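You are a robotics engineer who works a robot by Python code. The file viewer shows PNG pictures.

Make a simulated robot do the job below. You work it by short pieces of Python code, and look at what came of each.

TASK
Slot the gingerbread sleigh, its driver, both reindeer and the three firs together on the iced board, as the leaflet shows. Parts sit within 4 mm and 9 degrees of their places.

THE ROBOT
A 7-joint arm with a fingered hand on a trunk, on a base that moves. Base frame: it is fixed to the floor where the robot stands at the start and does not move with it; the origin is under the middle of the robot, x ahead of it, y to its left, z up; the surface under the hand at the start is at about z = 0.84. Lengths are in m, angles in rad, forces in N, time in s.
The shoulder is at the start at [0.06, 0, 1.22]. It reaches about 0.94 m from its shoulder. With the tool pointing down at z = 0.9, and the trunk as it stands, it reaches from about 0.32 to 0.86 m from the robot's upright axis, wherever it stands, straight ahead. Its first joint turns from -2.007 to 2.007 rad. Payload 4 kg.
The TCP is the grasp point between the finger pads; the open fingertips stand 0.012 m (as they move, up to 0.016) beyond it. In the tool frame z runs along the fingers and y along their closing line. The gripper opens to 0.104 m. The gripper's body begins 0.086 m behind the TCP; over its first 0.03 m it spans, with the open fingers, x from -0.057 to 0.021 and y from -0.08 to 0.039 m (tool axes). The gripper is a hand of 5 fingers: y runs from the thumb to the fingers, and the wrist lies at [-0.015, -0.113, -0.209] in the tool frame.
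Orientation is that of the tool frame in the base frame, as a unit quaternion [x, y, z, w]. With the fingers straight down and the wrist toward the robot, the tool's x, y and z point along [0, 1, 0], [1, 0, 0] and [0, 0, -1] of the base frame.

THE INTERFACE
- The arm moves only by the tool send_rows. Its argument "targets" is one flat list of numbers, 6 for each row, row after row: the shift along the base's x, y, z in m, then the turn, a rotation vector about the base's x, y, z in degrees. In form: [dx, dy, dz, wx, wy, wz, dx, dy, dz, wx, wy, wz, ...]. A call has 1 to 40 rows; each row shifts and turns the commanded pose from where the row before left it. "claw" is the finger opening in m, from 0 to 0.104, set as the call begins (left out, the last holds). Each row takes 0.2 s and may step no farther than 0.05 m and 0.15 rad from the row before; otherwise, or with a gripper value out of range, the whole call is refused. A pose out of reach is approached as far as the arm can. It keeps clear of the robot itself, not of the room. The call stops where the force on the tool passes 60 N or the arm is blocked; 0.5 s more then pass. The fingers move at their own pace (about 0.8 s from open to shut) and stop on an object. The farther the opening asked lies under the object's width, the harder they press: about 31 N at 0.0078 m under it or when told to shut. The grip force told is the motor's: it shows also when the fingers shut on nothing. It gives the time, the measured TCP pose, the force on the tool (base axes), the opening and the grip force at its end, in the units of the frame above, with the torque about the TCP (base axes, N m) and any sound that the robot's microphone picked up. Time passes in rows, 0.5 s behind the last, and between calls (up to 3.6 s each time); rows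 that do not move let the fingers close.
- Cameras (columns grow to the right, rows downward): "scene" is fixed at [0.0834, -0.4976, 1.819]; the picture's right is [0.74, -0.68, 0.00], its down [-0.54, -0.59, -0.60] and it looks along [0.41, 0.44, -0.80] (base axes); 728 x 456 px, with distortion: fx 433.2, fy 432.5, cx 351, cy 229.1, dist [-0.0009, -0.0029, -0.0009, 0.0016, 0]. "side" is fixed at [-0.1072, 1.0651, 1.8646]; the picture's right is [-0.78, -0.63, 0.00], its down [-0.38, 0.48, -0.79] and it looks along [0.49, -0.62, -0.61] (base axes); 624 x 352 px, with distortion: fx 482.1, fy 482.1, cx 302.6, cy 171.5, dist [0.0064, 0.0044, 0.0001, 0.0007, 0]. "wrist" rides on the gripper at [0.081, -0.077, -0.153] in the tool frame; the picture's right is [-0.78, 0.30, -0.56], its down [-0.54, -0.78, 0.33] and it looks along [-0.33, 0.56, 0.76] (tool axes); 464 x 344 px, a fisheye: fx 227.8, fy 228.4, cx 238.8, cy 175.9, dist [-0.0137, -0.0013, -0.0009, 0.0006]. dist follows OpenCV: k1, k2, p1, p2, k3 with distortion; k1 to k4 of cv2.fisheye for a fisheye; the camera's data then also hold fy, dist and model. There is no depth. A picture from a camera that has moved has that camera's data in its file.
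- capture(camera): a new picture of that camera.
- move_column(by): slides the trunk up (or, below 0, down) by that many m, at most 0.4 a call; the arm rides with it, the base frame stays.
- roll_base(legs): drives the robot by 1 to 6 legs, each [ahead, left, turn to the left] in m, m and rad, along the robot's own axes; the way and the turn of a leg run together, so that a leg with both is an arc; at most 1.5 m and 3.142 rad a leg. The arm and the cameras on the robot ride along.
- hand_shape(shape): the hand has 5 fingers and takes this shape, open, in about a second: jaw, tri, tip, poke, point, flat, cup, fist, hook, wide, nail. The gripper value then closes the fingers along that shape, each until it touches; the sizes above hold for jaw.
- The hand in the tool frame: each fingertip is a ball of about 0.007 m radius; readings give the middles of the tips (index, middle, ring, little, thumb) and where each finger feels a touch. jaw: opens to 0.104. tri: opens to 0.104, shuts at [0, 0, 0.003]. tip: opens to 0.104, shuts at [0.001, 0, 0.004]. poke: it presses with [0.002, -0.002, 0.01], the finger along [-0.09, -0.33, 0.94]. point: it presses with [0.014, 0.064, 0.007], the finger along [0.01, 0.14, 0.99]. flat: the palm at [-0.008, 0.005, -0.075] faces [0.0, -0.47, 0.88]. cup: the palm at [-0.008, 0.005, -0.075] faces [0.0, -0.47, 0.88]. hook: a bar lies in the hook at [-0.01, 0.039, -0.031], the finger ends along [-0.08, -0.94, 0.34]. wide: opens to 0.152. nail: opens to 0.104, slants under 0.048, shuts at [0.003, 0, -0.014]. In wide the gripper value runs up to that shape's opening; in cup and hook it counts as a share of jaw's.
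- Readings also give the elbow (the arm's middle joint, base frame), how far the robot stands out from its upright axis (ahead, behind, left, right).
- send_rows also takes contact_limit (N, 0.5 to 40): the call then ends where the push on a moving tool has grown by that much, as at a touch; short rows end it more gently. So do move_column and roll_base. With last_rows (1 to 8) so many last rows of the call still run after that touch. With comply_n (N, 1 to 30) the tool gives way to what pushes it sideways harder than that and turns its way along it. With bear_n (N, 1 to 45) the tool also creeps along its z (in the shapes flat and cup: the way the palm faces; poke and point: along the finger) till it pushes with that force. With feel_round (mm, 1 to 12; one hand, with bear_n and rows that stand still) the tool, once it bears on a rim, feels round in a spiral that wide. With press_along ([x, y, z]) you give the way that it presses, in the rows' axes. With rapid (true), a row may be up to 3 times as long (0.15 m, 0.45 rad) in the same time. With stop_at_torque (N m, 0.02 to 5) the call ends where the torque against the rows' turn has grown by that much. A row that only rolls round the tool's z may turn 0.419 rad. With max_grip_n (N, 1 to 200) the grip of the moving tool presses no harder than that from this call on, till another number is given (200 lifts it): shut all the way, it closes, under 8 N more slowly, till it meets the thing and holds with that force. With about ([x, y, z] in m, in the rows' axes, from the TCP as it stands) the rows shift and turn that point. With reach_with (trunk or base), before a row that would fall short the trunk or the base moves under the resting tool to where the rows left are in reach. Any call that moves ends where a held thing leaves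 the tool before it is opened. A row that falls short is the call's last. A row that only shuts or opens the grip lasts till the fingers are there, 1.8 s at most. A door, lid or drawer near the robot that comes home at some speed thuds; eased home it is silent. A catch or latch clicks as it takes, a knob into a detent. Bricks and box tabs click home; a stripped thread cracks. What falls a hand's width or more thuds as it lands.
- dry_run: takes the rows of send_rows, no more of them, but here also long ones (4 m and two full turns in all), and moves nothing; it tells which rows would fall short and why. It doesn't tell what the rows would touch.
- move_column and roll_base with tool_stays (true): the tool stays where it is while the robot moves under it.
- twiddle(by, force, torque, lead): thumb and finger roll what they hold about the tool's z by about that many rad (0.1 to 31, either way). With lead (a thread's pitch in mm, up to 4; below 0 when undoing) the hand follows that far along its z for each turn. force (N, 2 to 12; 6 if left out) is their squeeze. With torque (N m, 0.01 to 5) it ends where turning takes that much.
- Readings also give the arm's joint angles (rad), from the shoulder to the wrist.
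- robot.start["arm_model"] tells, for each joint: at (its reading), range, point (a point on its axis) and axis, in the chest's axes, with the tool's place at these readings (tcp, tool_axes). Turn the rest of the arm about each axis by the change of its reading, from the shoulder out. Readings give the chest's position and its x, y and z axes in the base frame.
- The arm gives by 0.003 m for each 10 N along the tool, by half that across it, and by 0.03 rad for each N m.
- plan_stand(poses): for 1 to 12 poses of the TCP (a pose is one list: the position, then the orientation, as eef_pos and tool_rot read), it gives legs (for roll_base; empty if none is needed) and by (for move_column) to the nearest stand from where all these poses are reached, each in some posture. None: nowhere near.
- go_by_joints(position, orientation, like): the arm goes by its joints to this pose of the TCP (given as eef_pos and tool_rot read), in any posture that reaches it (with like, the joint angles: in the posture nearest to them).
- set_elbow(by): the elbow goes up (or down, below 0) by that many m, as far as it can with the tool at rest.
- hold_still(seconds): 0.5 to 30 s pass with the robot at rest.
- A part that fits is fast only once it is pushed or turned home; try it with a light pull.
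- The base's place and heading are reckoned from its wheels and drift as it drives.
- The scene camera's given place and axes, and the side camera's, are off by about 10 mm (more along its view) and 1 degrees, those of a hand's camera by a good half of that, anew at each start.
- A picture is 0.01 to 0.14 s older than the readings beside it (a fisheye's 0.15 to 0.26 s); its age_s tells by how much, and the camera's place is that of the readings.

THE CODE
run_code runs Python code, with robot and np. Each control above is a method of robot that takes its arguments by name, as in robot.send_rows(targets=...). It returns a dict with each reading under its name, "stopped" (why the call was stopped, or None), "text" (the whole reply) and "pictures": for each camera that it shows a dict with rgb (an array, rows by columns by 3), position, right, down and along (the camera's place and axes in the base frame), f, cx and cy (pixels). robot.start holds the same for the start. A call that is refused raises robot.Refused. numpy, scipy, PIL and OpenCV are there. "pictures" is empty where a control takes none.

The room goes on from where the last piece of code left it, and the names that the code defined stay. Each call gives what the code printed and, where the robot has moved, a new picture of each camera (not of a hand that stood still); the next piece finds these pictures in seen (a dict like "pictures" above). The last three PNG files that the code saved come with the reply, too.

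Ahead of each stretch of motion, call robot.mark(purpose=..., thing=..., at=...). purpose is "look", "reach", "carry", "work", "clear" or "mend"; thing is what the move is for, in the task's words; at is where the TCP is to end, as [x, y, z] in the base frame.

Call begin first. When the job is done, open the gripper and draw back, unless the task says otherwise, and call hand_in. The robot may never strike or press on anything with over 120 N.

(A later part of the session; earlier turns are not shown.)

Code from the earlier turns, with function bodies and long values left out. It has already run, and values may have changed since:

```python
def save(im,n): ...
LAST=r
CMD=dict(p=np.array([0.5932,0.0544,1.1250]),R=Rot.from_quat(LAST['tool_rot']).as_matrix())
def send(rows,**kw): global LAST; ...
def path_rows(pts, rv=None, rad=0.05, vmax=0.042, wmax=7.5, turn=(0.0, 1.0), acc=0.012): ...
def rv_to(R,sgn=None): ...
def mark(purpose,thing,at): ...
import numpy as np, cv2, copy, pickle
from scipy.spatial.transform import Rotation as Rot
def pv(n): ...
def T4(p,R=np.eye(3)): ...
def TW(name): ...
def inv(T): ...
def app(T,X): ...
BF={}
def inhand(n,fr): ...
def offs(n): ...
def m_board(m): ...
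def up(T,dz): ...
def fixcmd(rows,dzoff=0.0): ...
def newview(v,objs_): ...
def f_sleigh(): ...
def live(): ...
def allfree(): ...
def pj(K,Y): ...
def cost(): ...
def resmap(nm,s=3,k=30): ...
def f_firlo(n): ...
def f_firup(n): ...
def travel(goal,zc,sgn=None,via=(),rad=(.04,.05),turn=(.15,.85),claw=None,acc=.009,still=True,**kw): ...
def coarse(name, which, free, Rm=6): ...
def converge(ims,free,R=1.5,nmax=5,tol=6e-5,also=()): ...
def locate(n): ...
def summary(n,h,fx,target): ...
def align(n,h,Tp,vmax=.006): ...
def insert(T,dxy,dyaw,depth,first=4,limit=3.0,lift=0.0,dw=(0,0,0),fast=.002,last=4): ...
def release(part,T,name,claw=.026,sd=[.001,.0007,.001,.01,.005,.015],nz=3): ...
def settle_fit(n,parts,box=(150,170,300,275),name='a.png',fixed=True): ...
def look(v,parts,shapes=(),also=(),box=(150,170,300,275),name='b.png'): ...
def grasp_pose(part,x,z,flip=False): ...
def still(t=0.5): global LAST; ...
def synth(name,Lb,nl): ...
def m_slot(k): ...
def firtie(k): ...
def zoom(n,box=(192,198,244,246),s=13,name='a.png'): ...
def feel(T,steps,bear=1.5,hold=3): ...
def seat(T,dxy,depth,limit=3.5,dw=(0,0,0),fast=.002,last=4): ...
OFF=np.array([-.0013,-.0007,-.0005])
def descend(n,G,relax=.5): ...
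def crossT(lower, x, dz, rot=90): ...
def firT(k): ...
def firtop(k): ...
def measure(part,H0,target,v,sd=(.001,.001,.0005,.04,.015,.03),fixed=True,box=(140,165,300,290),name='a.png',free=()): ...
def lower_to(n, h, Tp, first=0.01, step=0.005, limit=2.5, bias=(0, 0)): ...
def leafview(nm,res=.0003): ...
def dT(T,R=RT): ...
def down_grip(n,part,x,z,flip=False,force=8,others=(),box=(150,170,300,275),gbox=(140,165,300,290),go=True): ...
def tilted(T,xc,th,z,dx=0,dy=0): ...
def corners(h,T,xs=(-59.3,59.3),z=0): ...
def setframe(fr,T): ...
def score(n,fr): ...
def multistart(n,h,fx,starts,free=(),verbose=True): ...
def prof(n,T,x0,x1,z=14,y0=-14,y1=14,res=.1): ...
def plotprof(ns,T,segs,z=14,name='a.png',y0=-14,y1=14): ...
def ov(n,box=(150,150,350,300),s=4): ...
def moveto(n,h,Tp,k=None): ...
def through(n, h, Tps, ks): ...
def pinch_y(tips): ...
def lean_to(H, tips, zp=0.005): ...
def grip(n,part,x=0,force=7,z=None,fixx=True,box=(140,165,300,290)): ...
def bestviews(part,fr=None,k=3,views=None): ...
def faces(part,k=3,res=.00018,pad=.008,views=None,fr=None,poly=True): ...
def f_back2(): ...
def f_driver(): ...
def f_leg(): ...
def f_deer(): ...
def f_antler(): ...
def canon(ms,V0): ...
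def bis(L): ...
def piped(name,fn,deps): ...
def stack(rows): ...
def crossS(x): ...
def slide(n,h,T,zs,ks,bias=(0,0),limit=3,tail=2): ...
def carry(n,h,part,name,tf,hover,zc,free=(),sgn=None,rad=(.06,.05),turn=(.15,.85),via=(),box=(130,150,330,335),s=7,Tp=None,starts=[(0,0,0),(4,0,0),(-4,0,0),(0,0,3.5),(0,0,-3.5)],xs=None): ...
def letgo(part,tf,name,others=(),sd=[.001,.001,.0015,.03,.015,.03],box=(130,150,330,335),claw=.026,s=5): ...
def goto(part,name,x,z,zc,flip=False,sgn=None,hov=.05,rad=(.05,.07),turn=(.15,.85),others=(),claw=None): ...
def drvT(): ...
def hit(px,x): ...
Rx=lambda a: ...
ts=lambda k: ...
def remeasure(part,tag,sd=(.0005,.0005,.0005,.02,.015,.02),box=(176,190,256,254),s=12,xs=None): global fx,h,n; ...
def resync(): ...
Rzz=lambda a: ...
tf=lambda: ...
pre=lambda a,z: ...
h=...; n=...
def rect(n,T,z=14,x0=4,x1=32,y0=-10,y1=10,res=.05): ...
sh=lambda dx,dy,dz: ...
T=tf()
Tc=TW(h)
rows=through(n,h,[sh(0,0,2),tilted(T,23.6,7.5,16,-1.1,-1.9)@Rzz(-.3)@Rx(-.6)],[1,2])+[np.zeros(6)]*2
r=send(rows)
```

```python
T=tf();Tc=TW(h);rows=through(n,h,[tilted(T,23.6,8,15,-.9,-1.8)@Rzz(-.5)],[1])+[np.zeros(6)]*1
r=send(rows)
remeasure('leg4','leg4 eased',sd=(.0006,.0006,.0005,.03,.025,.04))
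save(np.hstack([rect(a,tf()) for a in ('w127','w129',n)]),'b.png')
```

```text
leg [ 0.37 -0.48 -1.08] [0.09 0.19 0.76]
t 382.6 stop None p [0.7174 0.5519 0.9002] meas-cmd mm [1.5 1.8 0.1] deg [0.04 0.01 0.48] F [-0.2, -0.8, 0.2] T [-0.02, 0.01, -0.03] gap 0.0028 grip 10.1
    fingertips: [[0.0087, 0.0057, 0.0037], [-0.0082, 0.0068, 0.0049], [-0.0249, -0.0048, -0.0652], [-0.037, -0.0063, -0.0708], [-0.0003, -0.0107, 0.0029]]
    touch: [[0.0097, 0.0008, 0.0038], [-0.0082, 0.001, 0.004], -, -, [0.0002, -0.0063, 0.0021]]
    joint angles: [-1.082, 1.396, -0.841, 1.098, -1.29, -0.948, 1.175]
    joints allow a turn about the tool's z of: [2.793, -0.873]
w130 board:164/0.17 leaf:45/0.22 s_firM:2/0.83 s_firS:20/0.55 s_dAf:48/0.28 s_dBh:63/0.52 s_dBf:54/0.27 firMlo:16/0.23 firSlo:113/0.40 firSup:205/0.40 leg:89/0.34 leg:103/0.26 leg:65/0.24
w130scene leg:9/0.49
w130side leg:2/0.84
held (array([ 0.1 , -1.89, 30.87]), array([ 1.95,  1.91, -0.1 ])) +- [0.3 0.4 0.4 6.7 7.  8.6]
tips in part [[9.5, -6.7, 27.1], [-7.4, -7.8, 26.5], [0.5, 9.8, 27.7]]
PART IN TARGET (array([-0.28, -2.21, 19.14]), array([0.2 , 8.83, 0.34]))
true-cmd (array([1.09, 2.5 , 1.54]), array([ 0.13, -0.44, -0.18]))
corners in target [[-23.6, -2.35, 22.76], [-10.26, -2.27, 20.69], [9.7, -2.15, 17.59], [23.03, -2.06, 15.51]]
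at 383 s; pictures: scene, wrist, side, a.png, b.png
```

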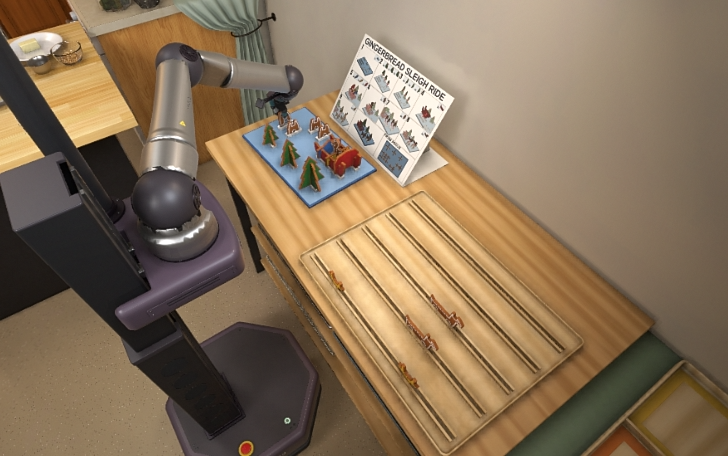

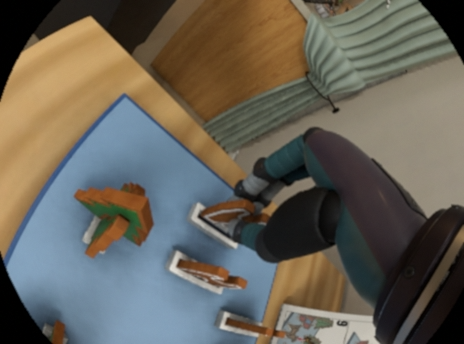

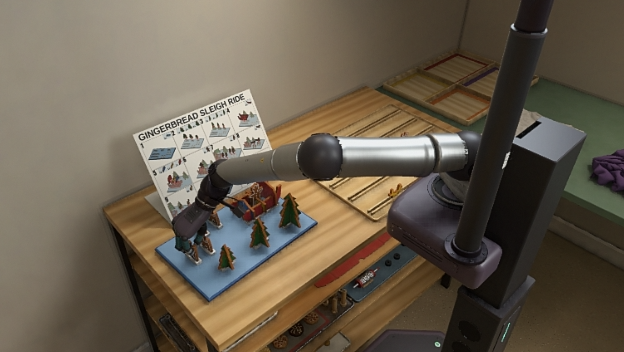

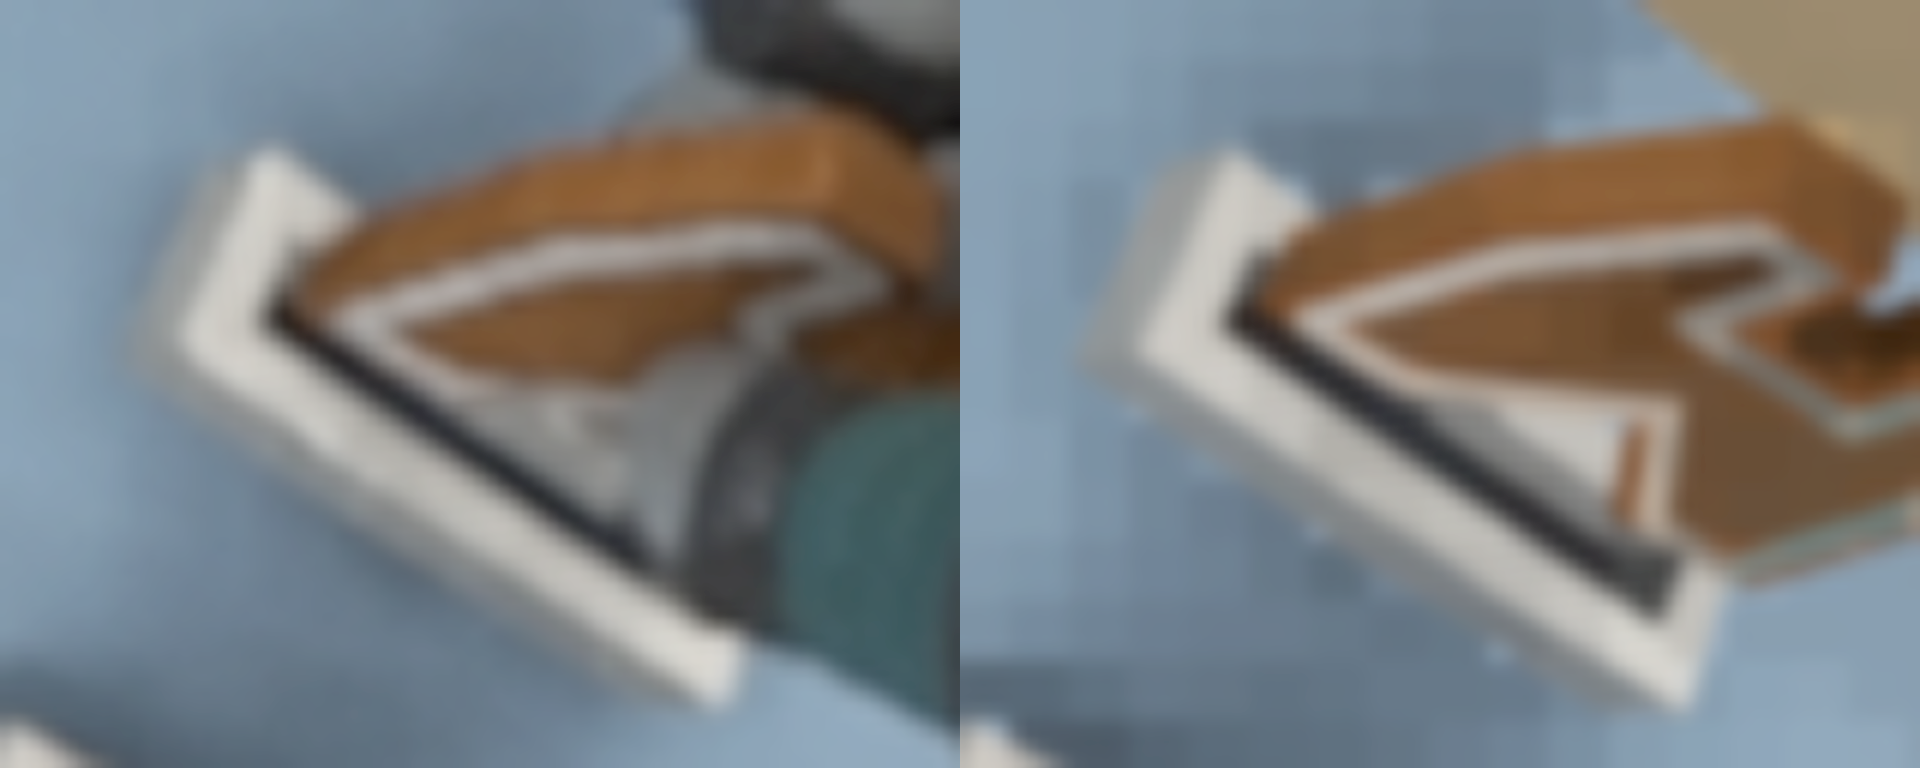

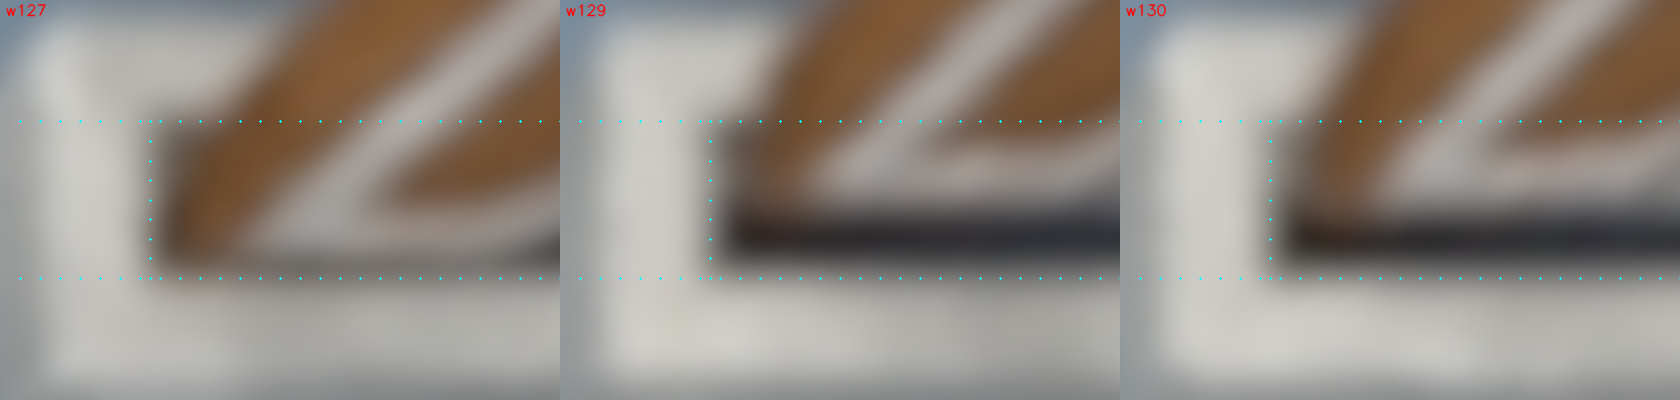

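```python
T=tf();rows=[np.r_[T[:3,:3]@np.array([-.3,-.7,-1.2])*1e-3,0,0,0]]+[[0,0,-.0012,0,0,0]]*3+[np.zeros(6)]*2
r=send(rows,contact_limit=1.8)
if r['stopped']: fixcmd(rows,0);resync()
remeasure('leg4','leg4 dip',sd=(.0006,.0006,.0005,.03,.025,.04))
save(np.hstack([rect(a,tf()) for a in ('w127','w130',n)]),'b.png')
```

```text
t 383.9 stop stopped in row 4: the force on the tool changed by as much as was asked; the commanded pose now lies on the row's line, as far along as the tool got p [0.7171 0.5531 0.8981] meas-cmd mm [ 1.2  3.  -2. ] deg [0.04 0.01 0.48] F [0.3, -0.2, 0.9] T [0.0, 0.01, 0.01] gap 0.0024 grip 10.2
    fingertips: [[0.0087, 0.0057, 0.0037], [-0.0082, 0.0068, 0.0049], [-0.0249, -0.0048, -0.0652], [-0.037, -0.0063, -0.0708], [-0.0003, -0.0107, 0.0029]]
    touch: [[0.0092, 0.0012, 0.003], [-0.0081, 0.0005, 0.0036], -, -, [0.0, -0.0058, 0.0037]]
    joint angles: [-1.08, 1.401, -0.84, 1.089, -1.292, -0.944, 1.176]
    joints allow a turn about the tool's z of: [2.793, -0.873]
    stopped in row 4: the force on the tool changed by as much as was asked; the commanded pose now lies on the row's line, as far along as the tool got
w131 board:164/0.24 leaf:44/0.19 s_firM:2/0.17 s_firS:19/0.21 s_dAf:51/0.32 s_dBh:64/0.41 s_dBf:55/0.29 firMlo:16/0.18 firSlo:112/0.42 firSup:205/0.49 leg:84/0.41 leg:108/0.26 leg:55/0.26
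w131scene leg:6/0.16
w131side leg:2/0.91
held (array([ 0.36, -1.47, 30.52]), array([ 1.19,  3.95, -0.26])) +- [ 0.4  0.4  0.4  7.8  9.  11.4]
tips in part [[10.1, -6.7, 26.3], [-6.8, -7.7, 26.3], [1.3, 9.8, 27.4]]
PART IN TARGET (array([-1.56, -3.19, 16.5 ]), array([-0.57,  6.77,  1.24]))
true-cmd (array([2.39, 2.2 , 0.56]), array([ 0.09, -0.42,  0.48]))
corners in target [[-24.99, -3.69, 19.29], [-11.59, -3.4, 17.69], [8.46, -2.98, 15.31], [21.87, -2.7, 13.72]]
at 384 s; pictures: scene, wrist, side, a.png, b.png
```

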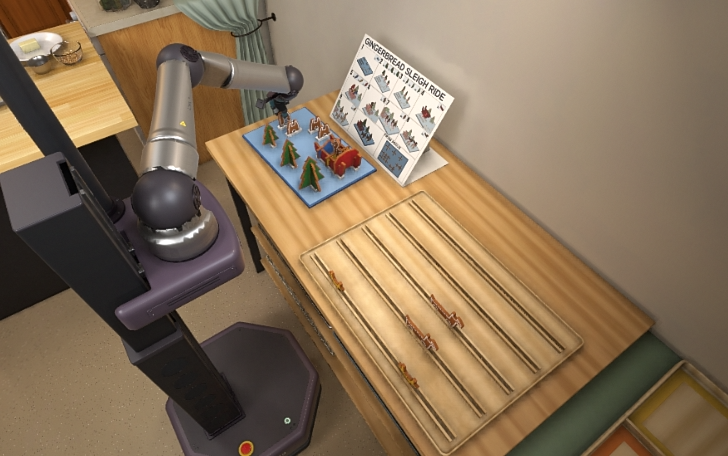

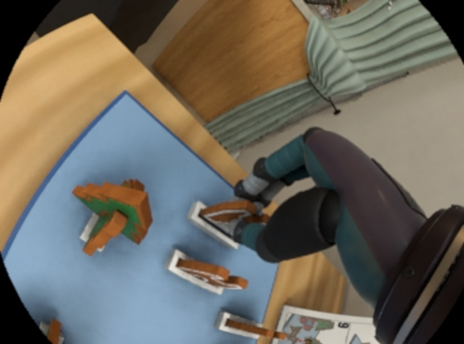

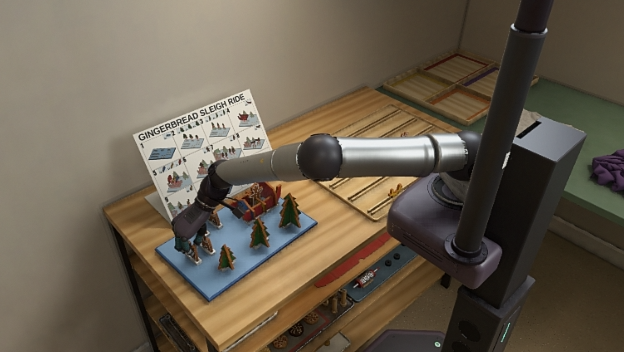

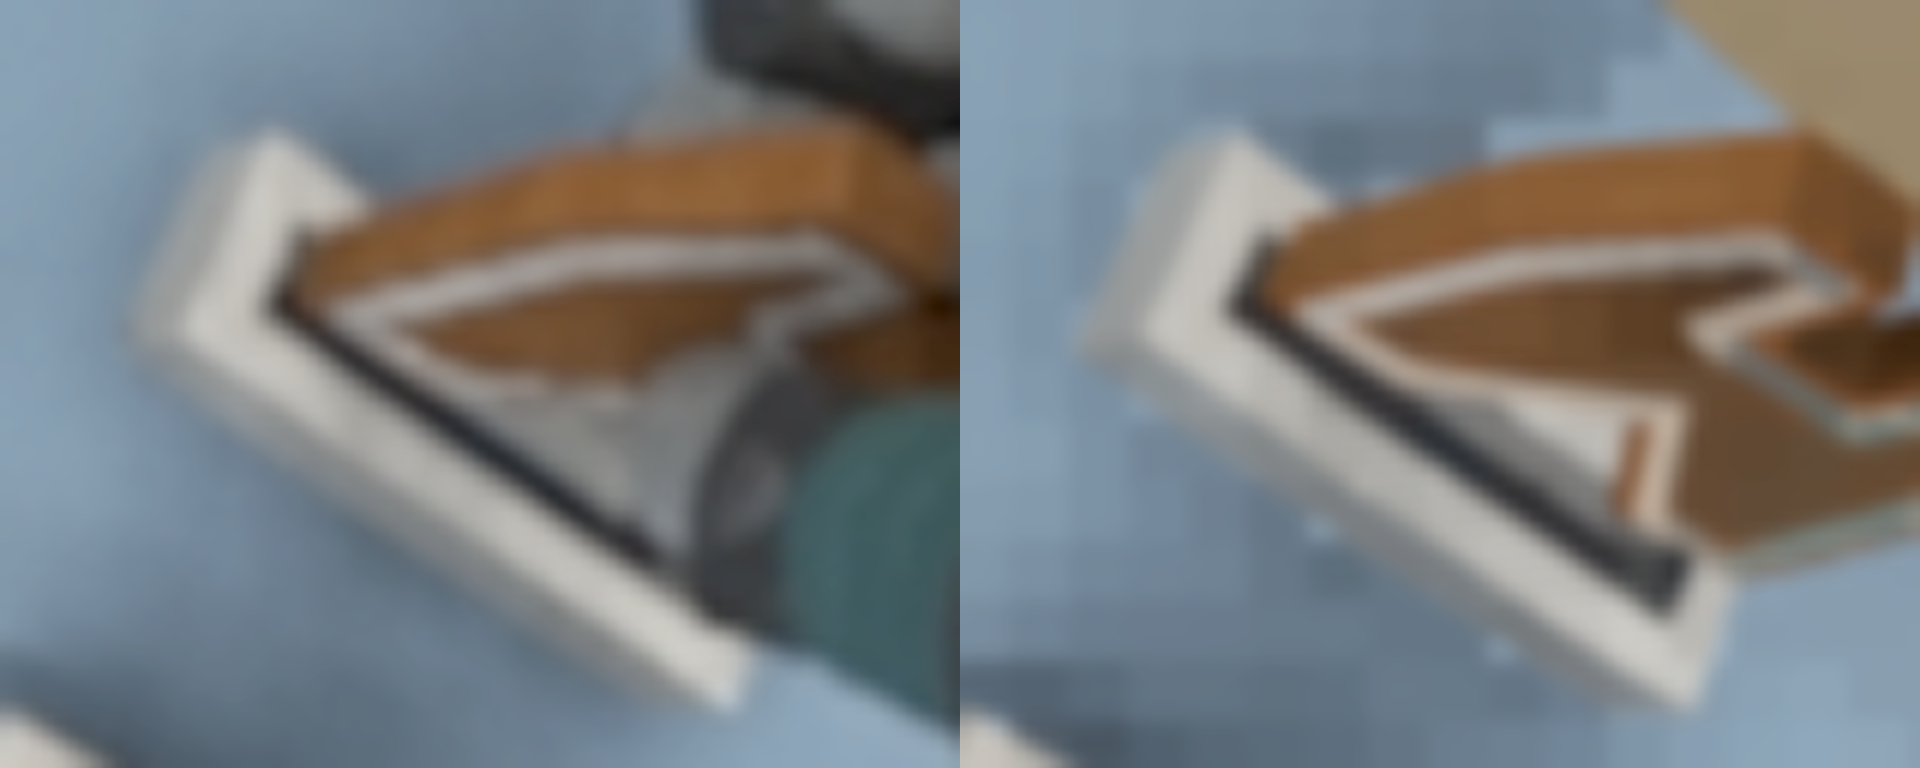

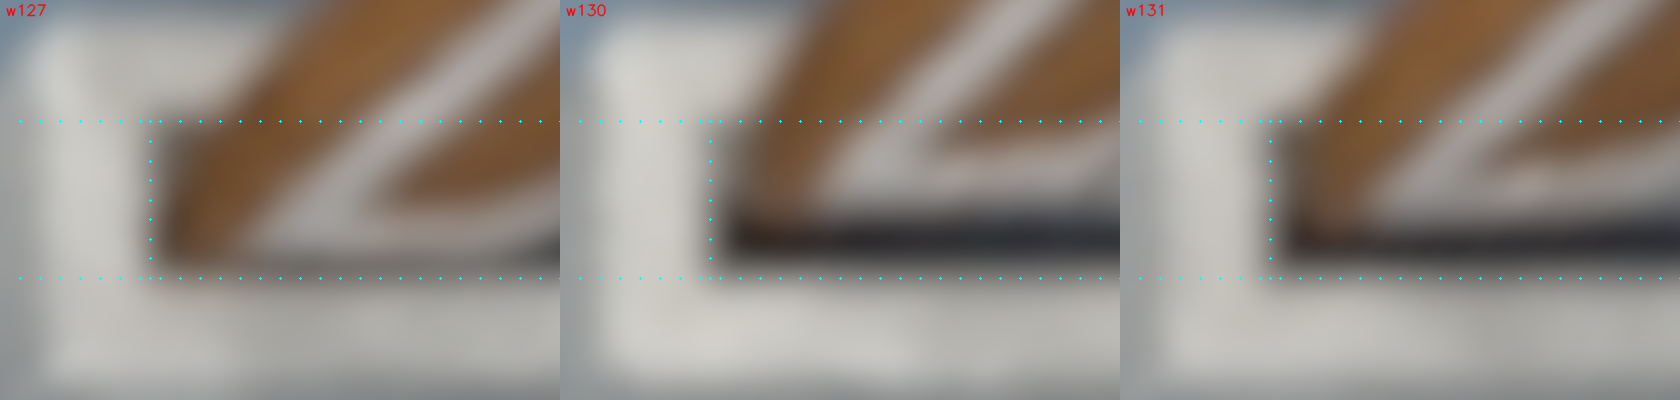

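```python
T=tf();r=feel(T,[(.15,.6)]*4,bear=1.2,hold=3)
remeasure('leg4','leg4 felt',sd=(.0006,.0006,.0005,.03,.025,.04))
save(np.hstack([rect(a,tf()) for a in ('w127','w131',n)]),'b.png')
```

```text
t 385.5 stop None p [0.7154 0.5504 0.8956] meas-cmd mm [-0.   2.  -2.5] deg [-0.   -0.11  0.5 ] F [0.0, 0.7, 0.3] T [0.01, 0.03, 0.03] gap 0.0024 grip 9.9
    mean force: [-0.05, 0.48, -0.05]
    fingertips: [[0.0087, 0.0057, 0.0037], [-0.0082, 0.0068, 0.0049], [-0.0249, -0.0048, -0.0652], [-0.037, -0.0063, -0.0708], [-0.0003, -0.0107, 0.0029]]
    touch: [[0.0085, 0.0022, 0.0034], [-0.008, 0.0008, 0.0035], -, -, [0.0003, -0.0058, 0.0022]]
    joint angles: [-1.08, 1.401, -0.836, 1.1, -1.286, -0.944, 1.166]
    joints allow a turn about the tool's z of: [2.793, -0.873]
went down by (reading) 2.5 mm
w132 board:167/0.34 leaf:43/0.21 s_firM:2/0.18 s_firS:24/0.32 s_dAf:42/0.21 s_dBh:63/0.56 s_dBf:35/0.35 firMlo:20/0.30 firSlo:128/0.45 firSup:224/0.52 leg:85/0.51 leg:118/0.33 leg:54/0.24
w132scene leg:6/0.17
w132side leg:2/0.87
held (array([ 0.66, -1.44, 30.53]), array([1.43, 3.83, 0.02])) +- [ 0.4  0.5  0.5  8.4  8.9 16.4]
tips in part [[9.8, -6.5, 26.4], [-7.1, -7.6, 26.4], [0.9, 9.9, 27.4]]
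PART IN TARGET (array([-0.3 , -1.11, 15.29]), array([-0.34,  6.9 ,  0.94]))
true-cmd (array([2.04, 2.54, 1.9 ]), array([ 0.08, -0.44,  0.49]))
corners in target [[-23.73, -1.49, 18.12], [-10.33, -1.27, 16.5], [9.72, -0.95, 14.07], [23.12, -0.73, 12.45]]
at 386 s; pictures: scene, wrist, side, a.png, b.png
```

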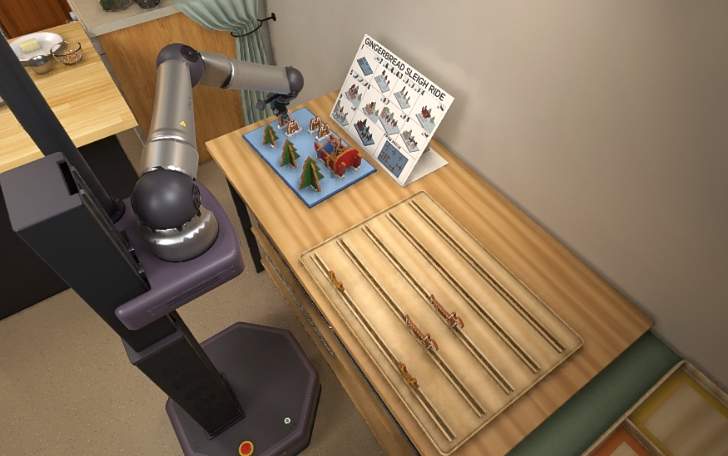

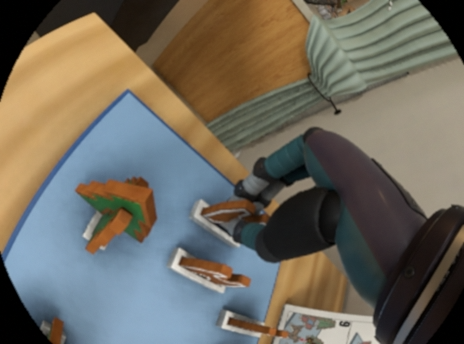

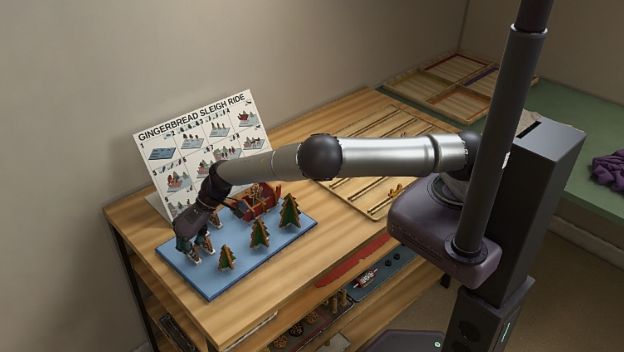

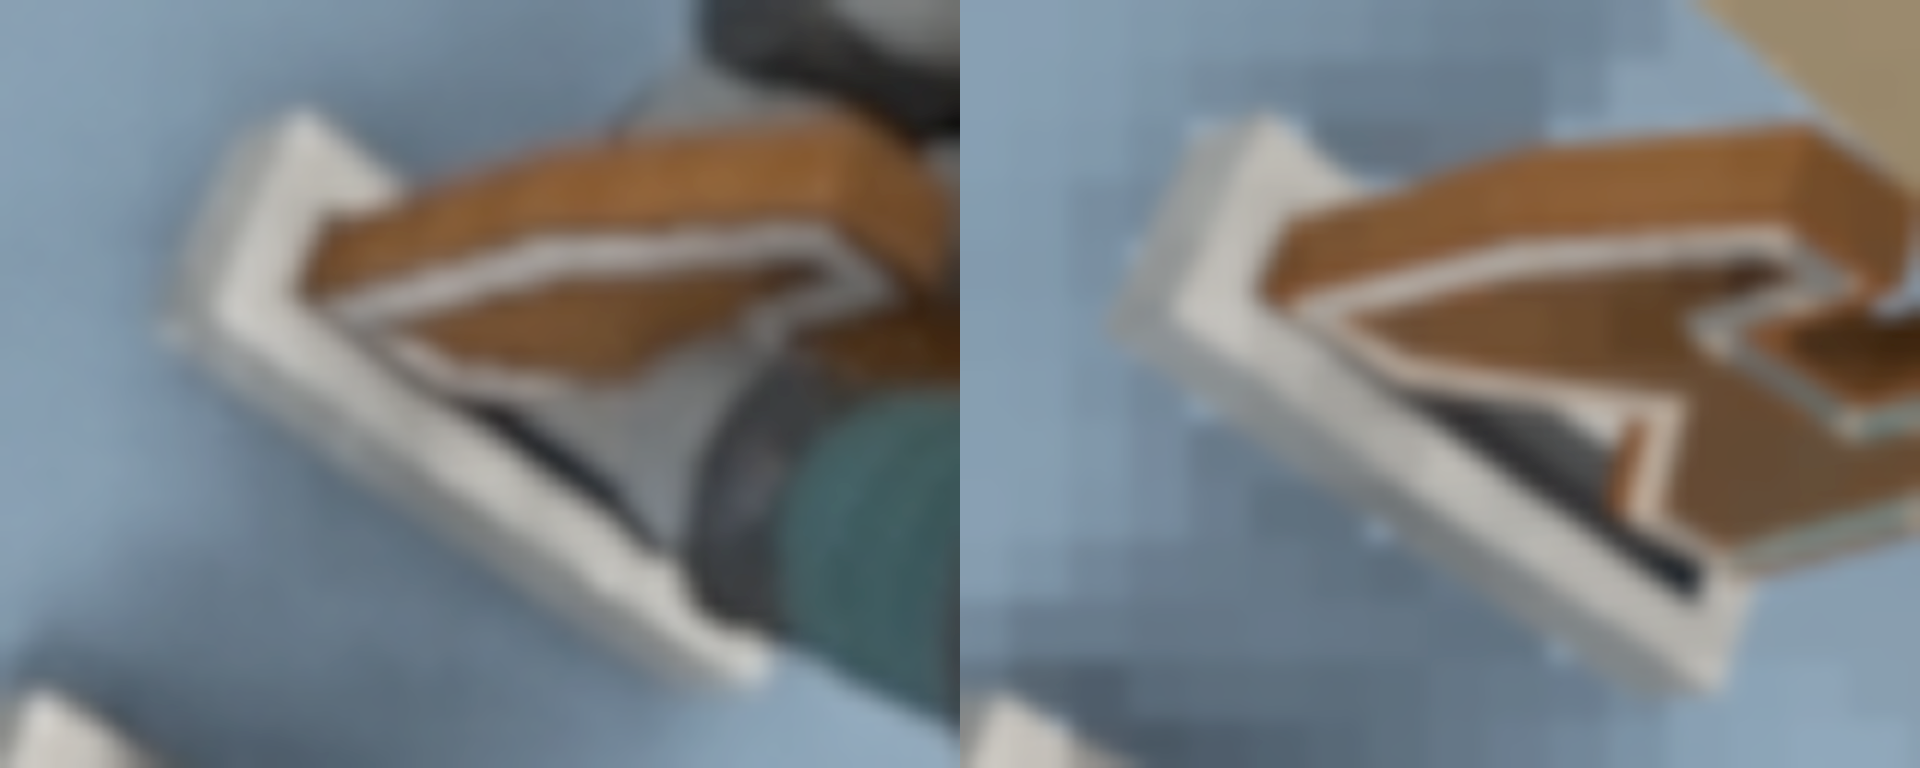

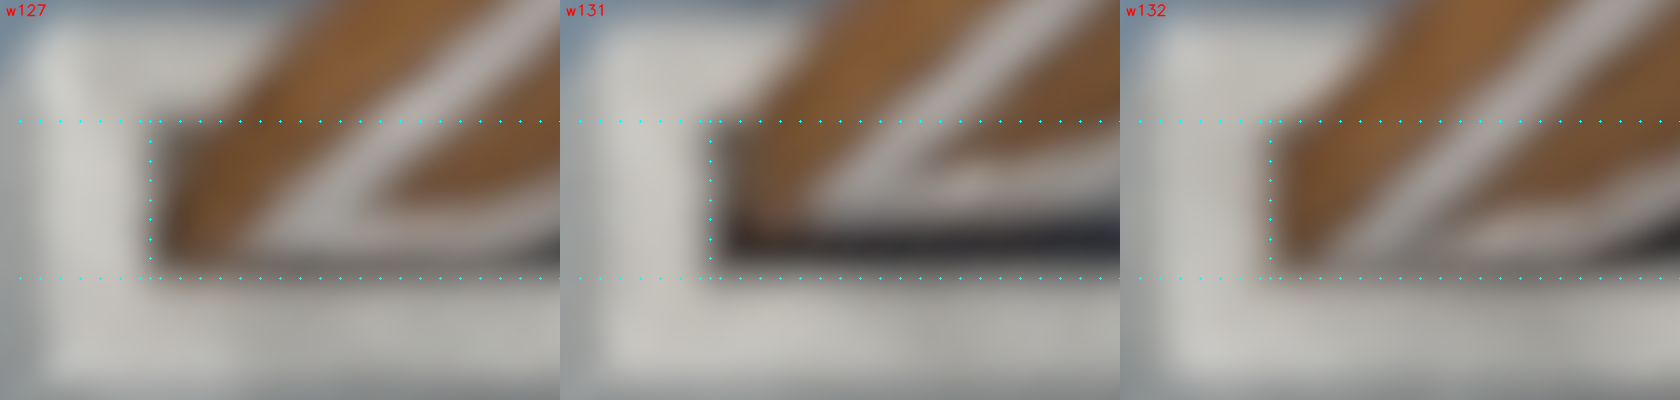

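```python
mark('carry','fourth reindeer legs',(up(tf(),.005)@inv(inhand(n,h)))[:3,3])
T=tf();rows=through(n,h,[tilted(T,23.6,6.9,10.8,-.3,-.95)@Rzz(.4),tilted(T,23.6,3,9,-.1,-1)@Rzz(.3),tilted(T,23.6,0,3,0,-1)@Rzz(.2)],[1,3,3])+[np.zeros(6)]*2
r=send(rows,contact_limit=2.5)
if r['stopped']: fixcmd(rows,0);resync()
remeasure('leg4','leg4 in',sd=(.0007,.0007,.0007,.03,.03,.03))
```

```text
leg [-0.15  0.24 -1.65] [-0.33  0.03 -0.56]
  leg [ 1.99 -0.17 -3.13] [ 0.36  3.88 -0.1 ]
  leg [ 1.52 -0.17 -7.12] [ 0.27  2.99 -0.1 ]
t 387.8 stop stopped in row 9: the force on the tool changed by as much as was asked; the commanded pose now lies on the row's line, as far along as the tool got p [0.7208 0.5517 0.8866] meas-cmd mm [ 5.4  3.3 -9. ] deg [ 0.33  6.66 -0.1 ] F [-0.8, 0.2, 1.4] T [0.01, 0.02, 0.04] gap 0.0024 grip 10.4
    mean force: [0.35, 0.2, 2.71]
    fingertips: [[0.0087, 0.0057, 0.0037], [-0.0082, 0.0068, 0.0049], [-0.0249, -0.0048, -0.0652], [-0.037, -0.0063, -0.0708], [-0.0003, -0.0107, 0.0029]]
    touch: [[0.0097, 0.001, 0.0038], [-0.0074, 0.0009, 0.0038], -, -, [0.0004, -0.0056, 0.0032]]
    joint angles: [-1.005, 1.459, -0.834, 0.949, -1.367, -1.023, 1.337]
    joints allow a turn about the tool's z of: [1.047, -0.698]
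    stopped in row 9: the force on the tool changed by as much as was asked; the commanded pose now lies on the row's line, as far along as the tool got
w133 board:170/0.33 leaf:36/0.38 s_firM:3/0.22 s_firS:28/0.36 s_dAf:53/0.27 s_dBh:75/0.62 s_dBf:25/0.39 firMlo:15/0.59 firSlo:87/0.63 firSup:230/0.57 leg:68/0.42 leg:131/0.32 leg:55/0.18
w133scene leg:1/0.05
w133side leg:2/0.99
held (array([ 0.81, -1.51, 30.33]), array([ 1.89,  3.99, -0.19])) +- [ 0.5  0.5  0.6  9.6 10.2 13. ]
tips in part [[9.7, -6.4, 26.2], [-7.2, -7.4, 26.3], [0.8, 10.1, 27.1]]
PART IN TARGET (array([-0.32, -1.83,  4.28]), array([0.52, 0.01, 0.62]))
true-cmd (array([2.51, 3.35, 0.09]), array([-0.03, -0.36,  0.56]))
corners in target [[-23.92, -2.09, 4.28], [-10.42, -1.94, 4.28], [9.78, -1.72, 4.28], [23.28, -1.58, 4.28]]
at 388 s; pictures: scene, wrist, side, a.png
```

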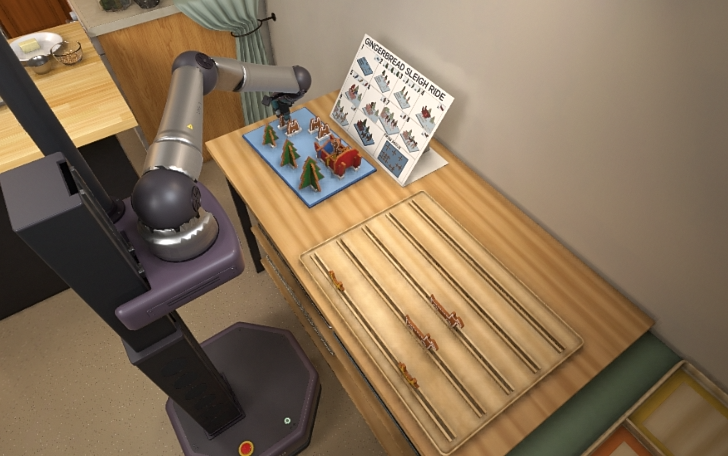

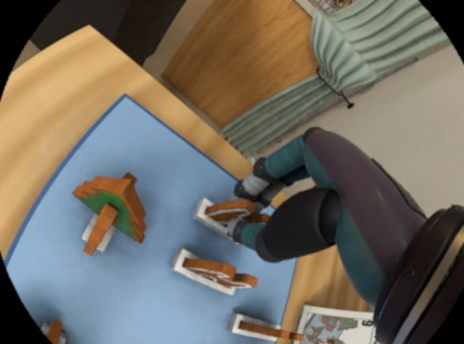

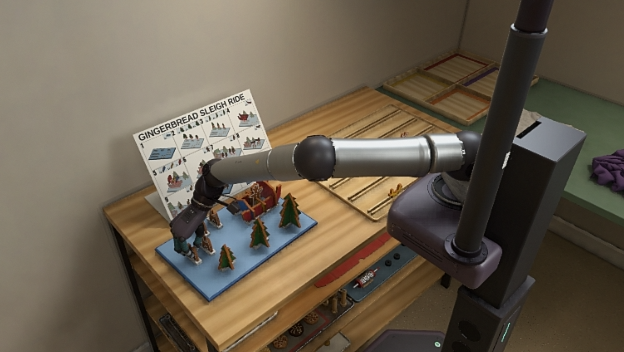

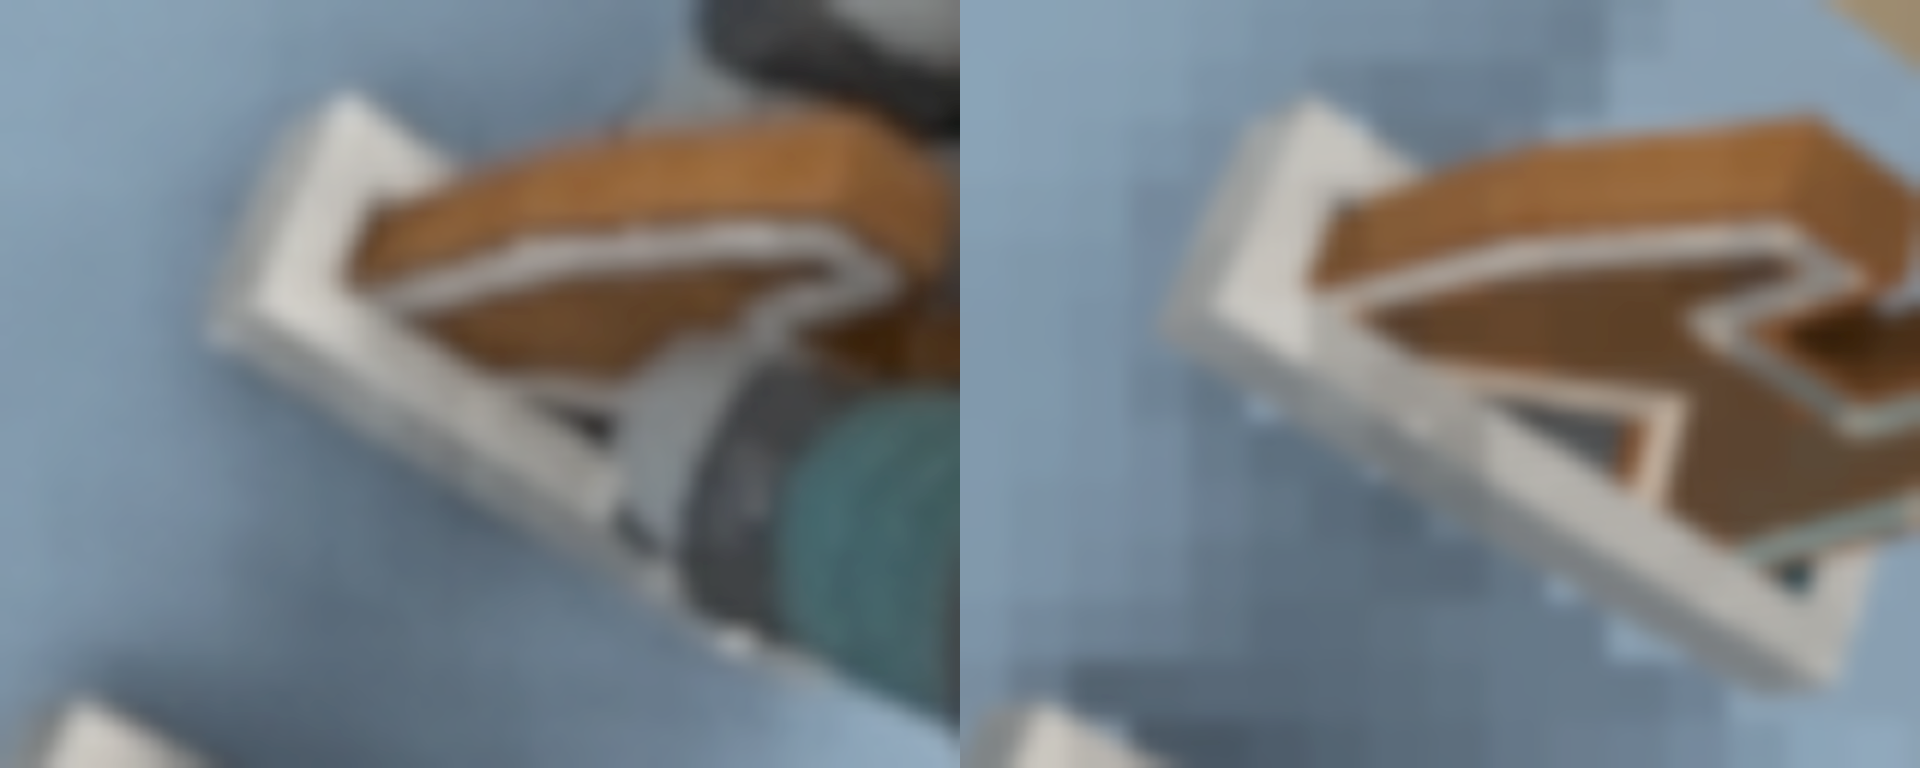

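```python
CMD['p']=np.array(LAST['eef_pos'])-np.array([0,0,0])
n,p,w=letgo('leg4',ts('dBf'),'fourth reindeer legs',claw=.018,box=(150,160,290,300),s=8,others=['leg3']);print(dT(inv(ts('dBh')())@TW('Bleg3'),np.eye(3)));print(offs(n))
```

```text
t 389.3 stop None p [0.7209 0.5517 0.8863] meas-cmd mm [ 0.1  0.  -0.3] deg [ 0.  -0.   0.5] F [0.7, -1.0, -0.3] T [-0.02, -0.03, -0.03] gap 0.0187 grip 0.0
    mean force: [-0.09, 0.07, 0.39]
    fingertips: [[0.0079, 0.0162, 0.0043], [-0.0087, 0.0159, 0.0034], [-0.0242, -0.0077, -0.0558], [-0.0376, -0.0086, -0.0622], [0.0002, -0.0164, 0.0029]]
    joint angles: [-1.005, 1.459, -0.834, 0.949, -1.367, -1.021, 1.335]
    joints allow a turn about the tool's z of: [1.047, -0.698]
RELEASED leg4 [ 0.4  -0.57  0.83] [-0.31  0.16 -0.4 ] score 98.6
(array([ 0.14, -0.35,  0.87]), array([-0.33,  0.99, -0.17]))
(array([ 0.67, -0.17, -0.2 ]), array([-0.02, -0.4 ,  0.54]))
at 389 s; pictures: scene, wrist, side, a.png
```

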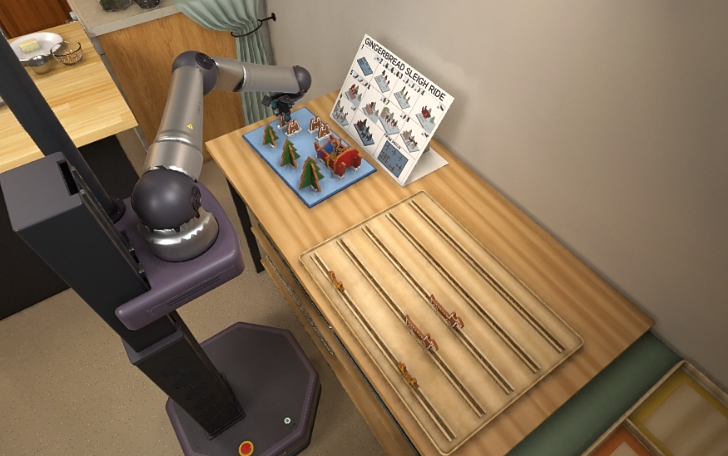

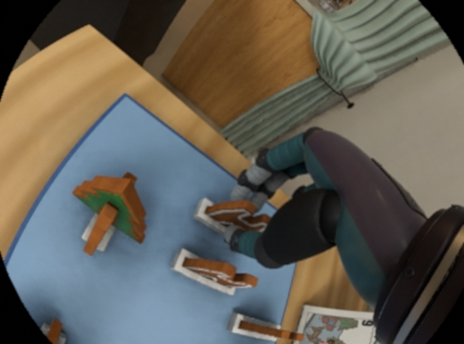

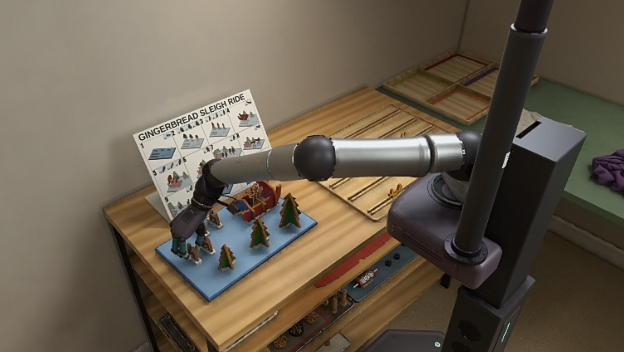

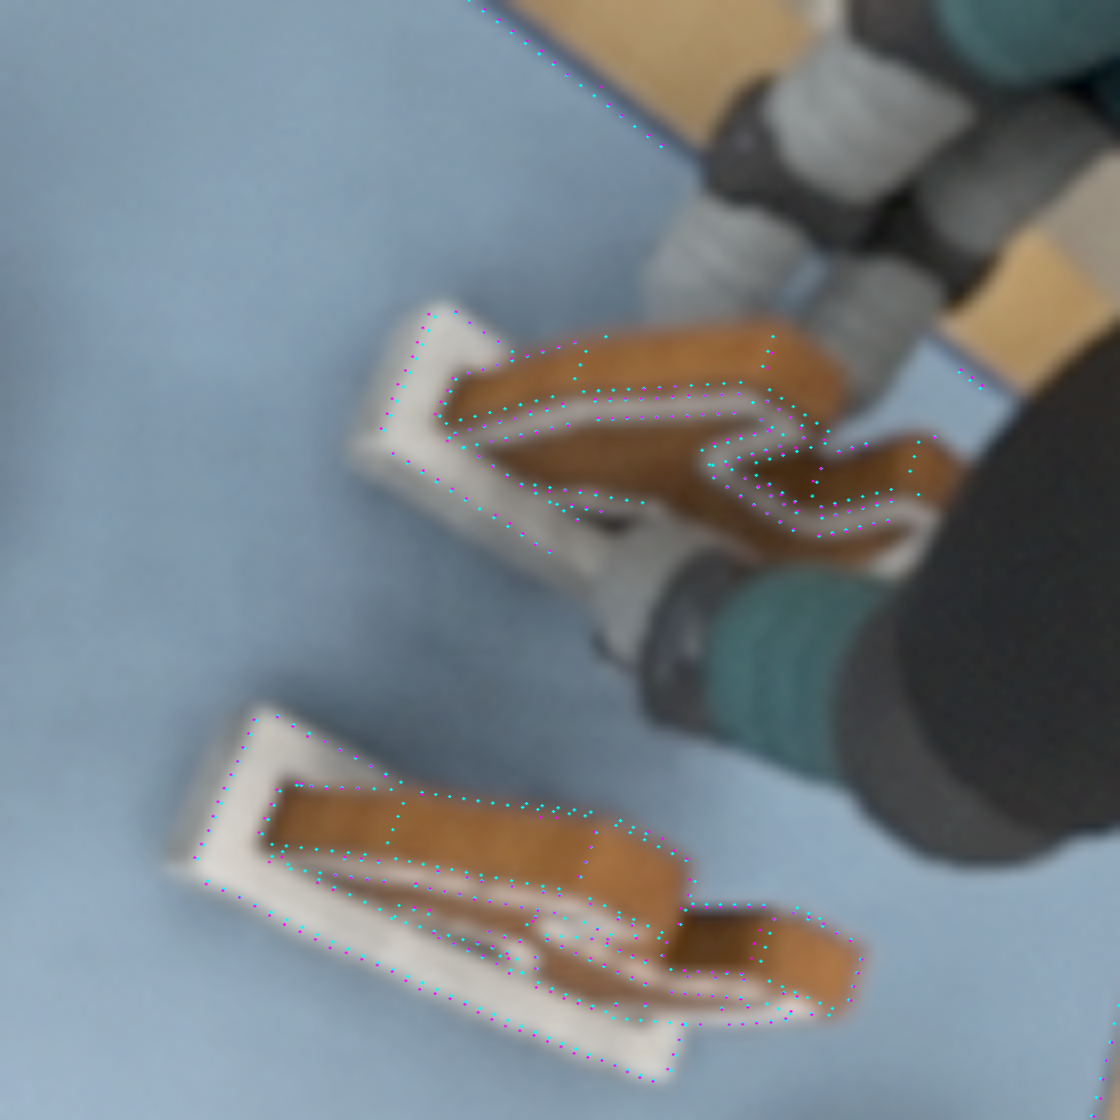

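```python
def deerT(hind,front):
    zb=pv('leg')[7];a,b=app(TW(BF[hind]),[0,0,zb]),app(TW(BF[front]),[0,0,zb]);ez=TW('board')[:3,2];ex=(a-b);print_=np.linalg.norm(ex);ex=ex-ez*(ex@ez);ex/=np.linalg.norm(ex)
    return T4((a+b)/2-ez*pv('deer')[0],np.c_[ex,np.cross(ez,ex),ez])
for a,b in (('leg1','leg2'),('leg3','leg4')):
    print(dT(deerT(a,b),np.eye(3)),np.linalg.norm(app(TW(BF[a]),[0,0,.043])-app(TW(BF[b]),[0,0,.043])))
def plan_rows(goal,zc,sgn=None,rad=(.07,.07),turn=(.15,.85),acc=.011):
    c=CMD['p'].copy();g=goal[:3,3]-OFF
    return path_rows([np.r_[c[:2],zc],np.r_[g[:2],zc],g],rv_to(goal[:3,:3],sgn),rad=list(rad),acc=acc,turn=turn)
for part,legs in (('deerA',('leg1','leg2')),('deerB',('leg3','leg4'))):
    G=grasp_pose(part,0,.020,True);rows=plan_rows(G,1.025,+1,turn=(.25,.9));print(len(rows),rv_to(G[:3,:3],+1).round(1))
    print(robot.dry_run(targets=[float(x) for x in rows.ravel()])['text'][:900])
    # coarse rows: there and back to the board
    P=deerT(*legs)@inv(inv(G)@TW('T'+part));c=CMD['p'];g=G[:3,3];p=P[:3,3]
    R2=np.degrees(Rot.from_matrix(P[:3,:3]@G[:3,:3].T).as_rotvec());R2=R2 if R2[2]<0 else R2/np.linalg.norm(R2)*(np.linalg.norm(R2)-360)
    rr=[np.r_[0,0,1.025-c[2],0,0,0],np.r_[(g-c)[:2],0,rv_to(G[:3,:3],+1)],np.r_[0,0,g[2]-1.025,0,0,0],np.r_[0,0,1.035-g[2],0,0,0],np.r_[(p-g)[:2]/2,0,R2/2],np.r_[(p-g)[:2]/2,0,R2/2],np.r_[0,0,p[2]-1.035,0,0,0]]
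    print(robot.dry_run(targets=[float(x) for x in np.ravel(rr)])['text'][:900])
```

```text
(array([782.39, 439.14, 882.57]), array([  0.02,   0.05, -94.46])) 0.04816514413146828
(array([719.22, 525.36, 882.57]), array([  0.02,   0.05, -95.61])) 0.04827406883027275
30 [-3.7  2.2 86.5]
every row is in reach
fingertips at the last pose, as now bent (base frame): [[0.548, -0.285, 0.867], [0.551, -0.267, 0.868], [0.576, -0.255, 0.928], [0.578, -0.243, 0.934], [0.582, -0.281, 0.869]]
would fall short: row 6, 7 (row 6: joint 7 at its end (1 is at the shoulder); short by 0.013 m and 0.052 rad; another posture of the arm reaches the last pose; with reach_with the robot looks for a place from which the rows are in reach)
fingertips at the last pose, as now bent (base frame): [[0.799, 0.446, 0.901], [0.798, 0.428, 0.902], [0.774, 0.414, 0.961], [0.772, 0.402, 0.967], [0.765, 0.44, 0.902]]
30 [-3.7  2.2 86.5]
every row is in reach
fingertips at the last pose, as now bent (base frame): [[0.462, -0.28, 0.867], [0.464, -0.262, 0.868], [0.489, -0.25, 0.927], [0.492, -0.238, 0.933], [0.496, -0.276, 0.868]]
would fall short: row 6, 7 (row 6: joint 7 at its end (1 is at the shoulder); short by 0.039 m and 0.157 rad; another posture of the arm reaches the last pose; with reach_with the robot looks for a place from which the rows are in reach)
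fingertips at the last pose, as now bent (base frame): [[0.736, 0.532, 0.901], [0.734, 0.514, 0.902], [0.71, 0.501, 0.961], [0.708, 0.489, 0.967], [0.702, 0.526, 0.902]]
at 389 s; pictures: scene, wrist, side
```

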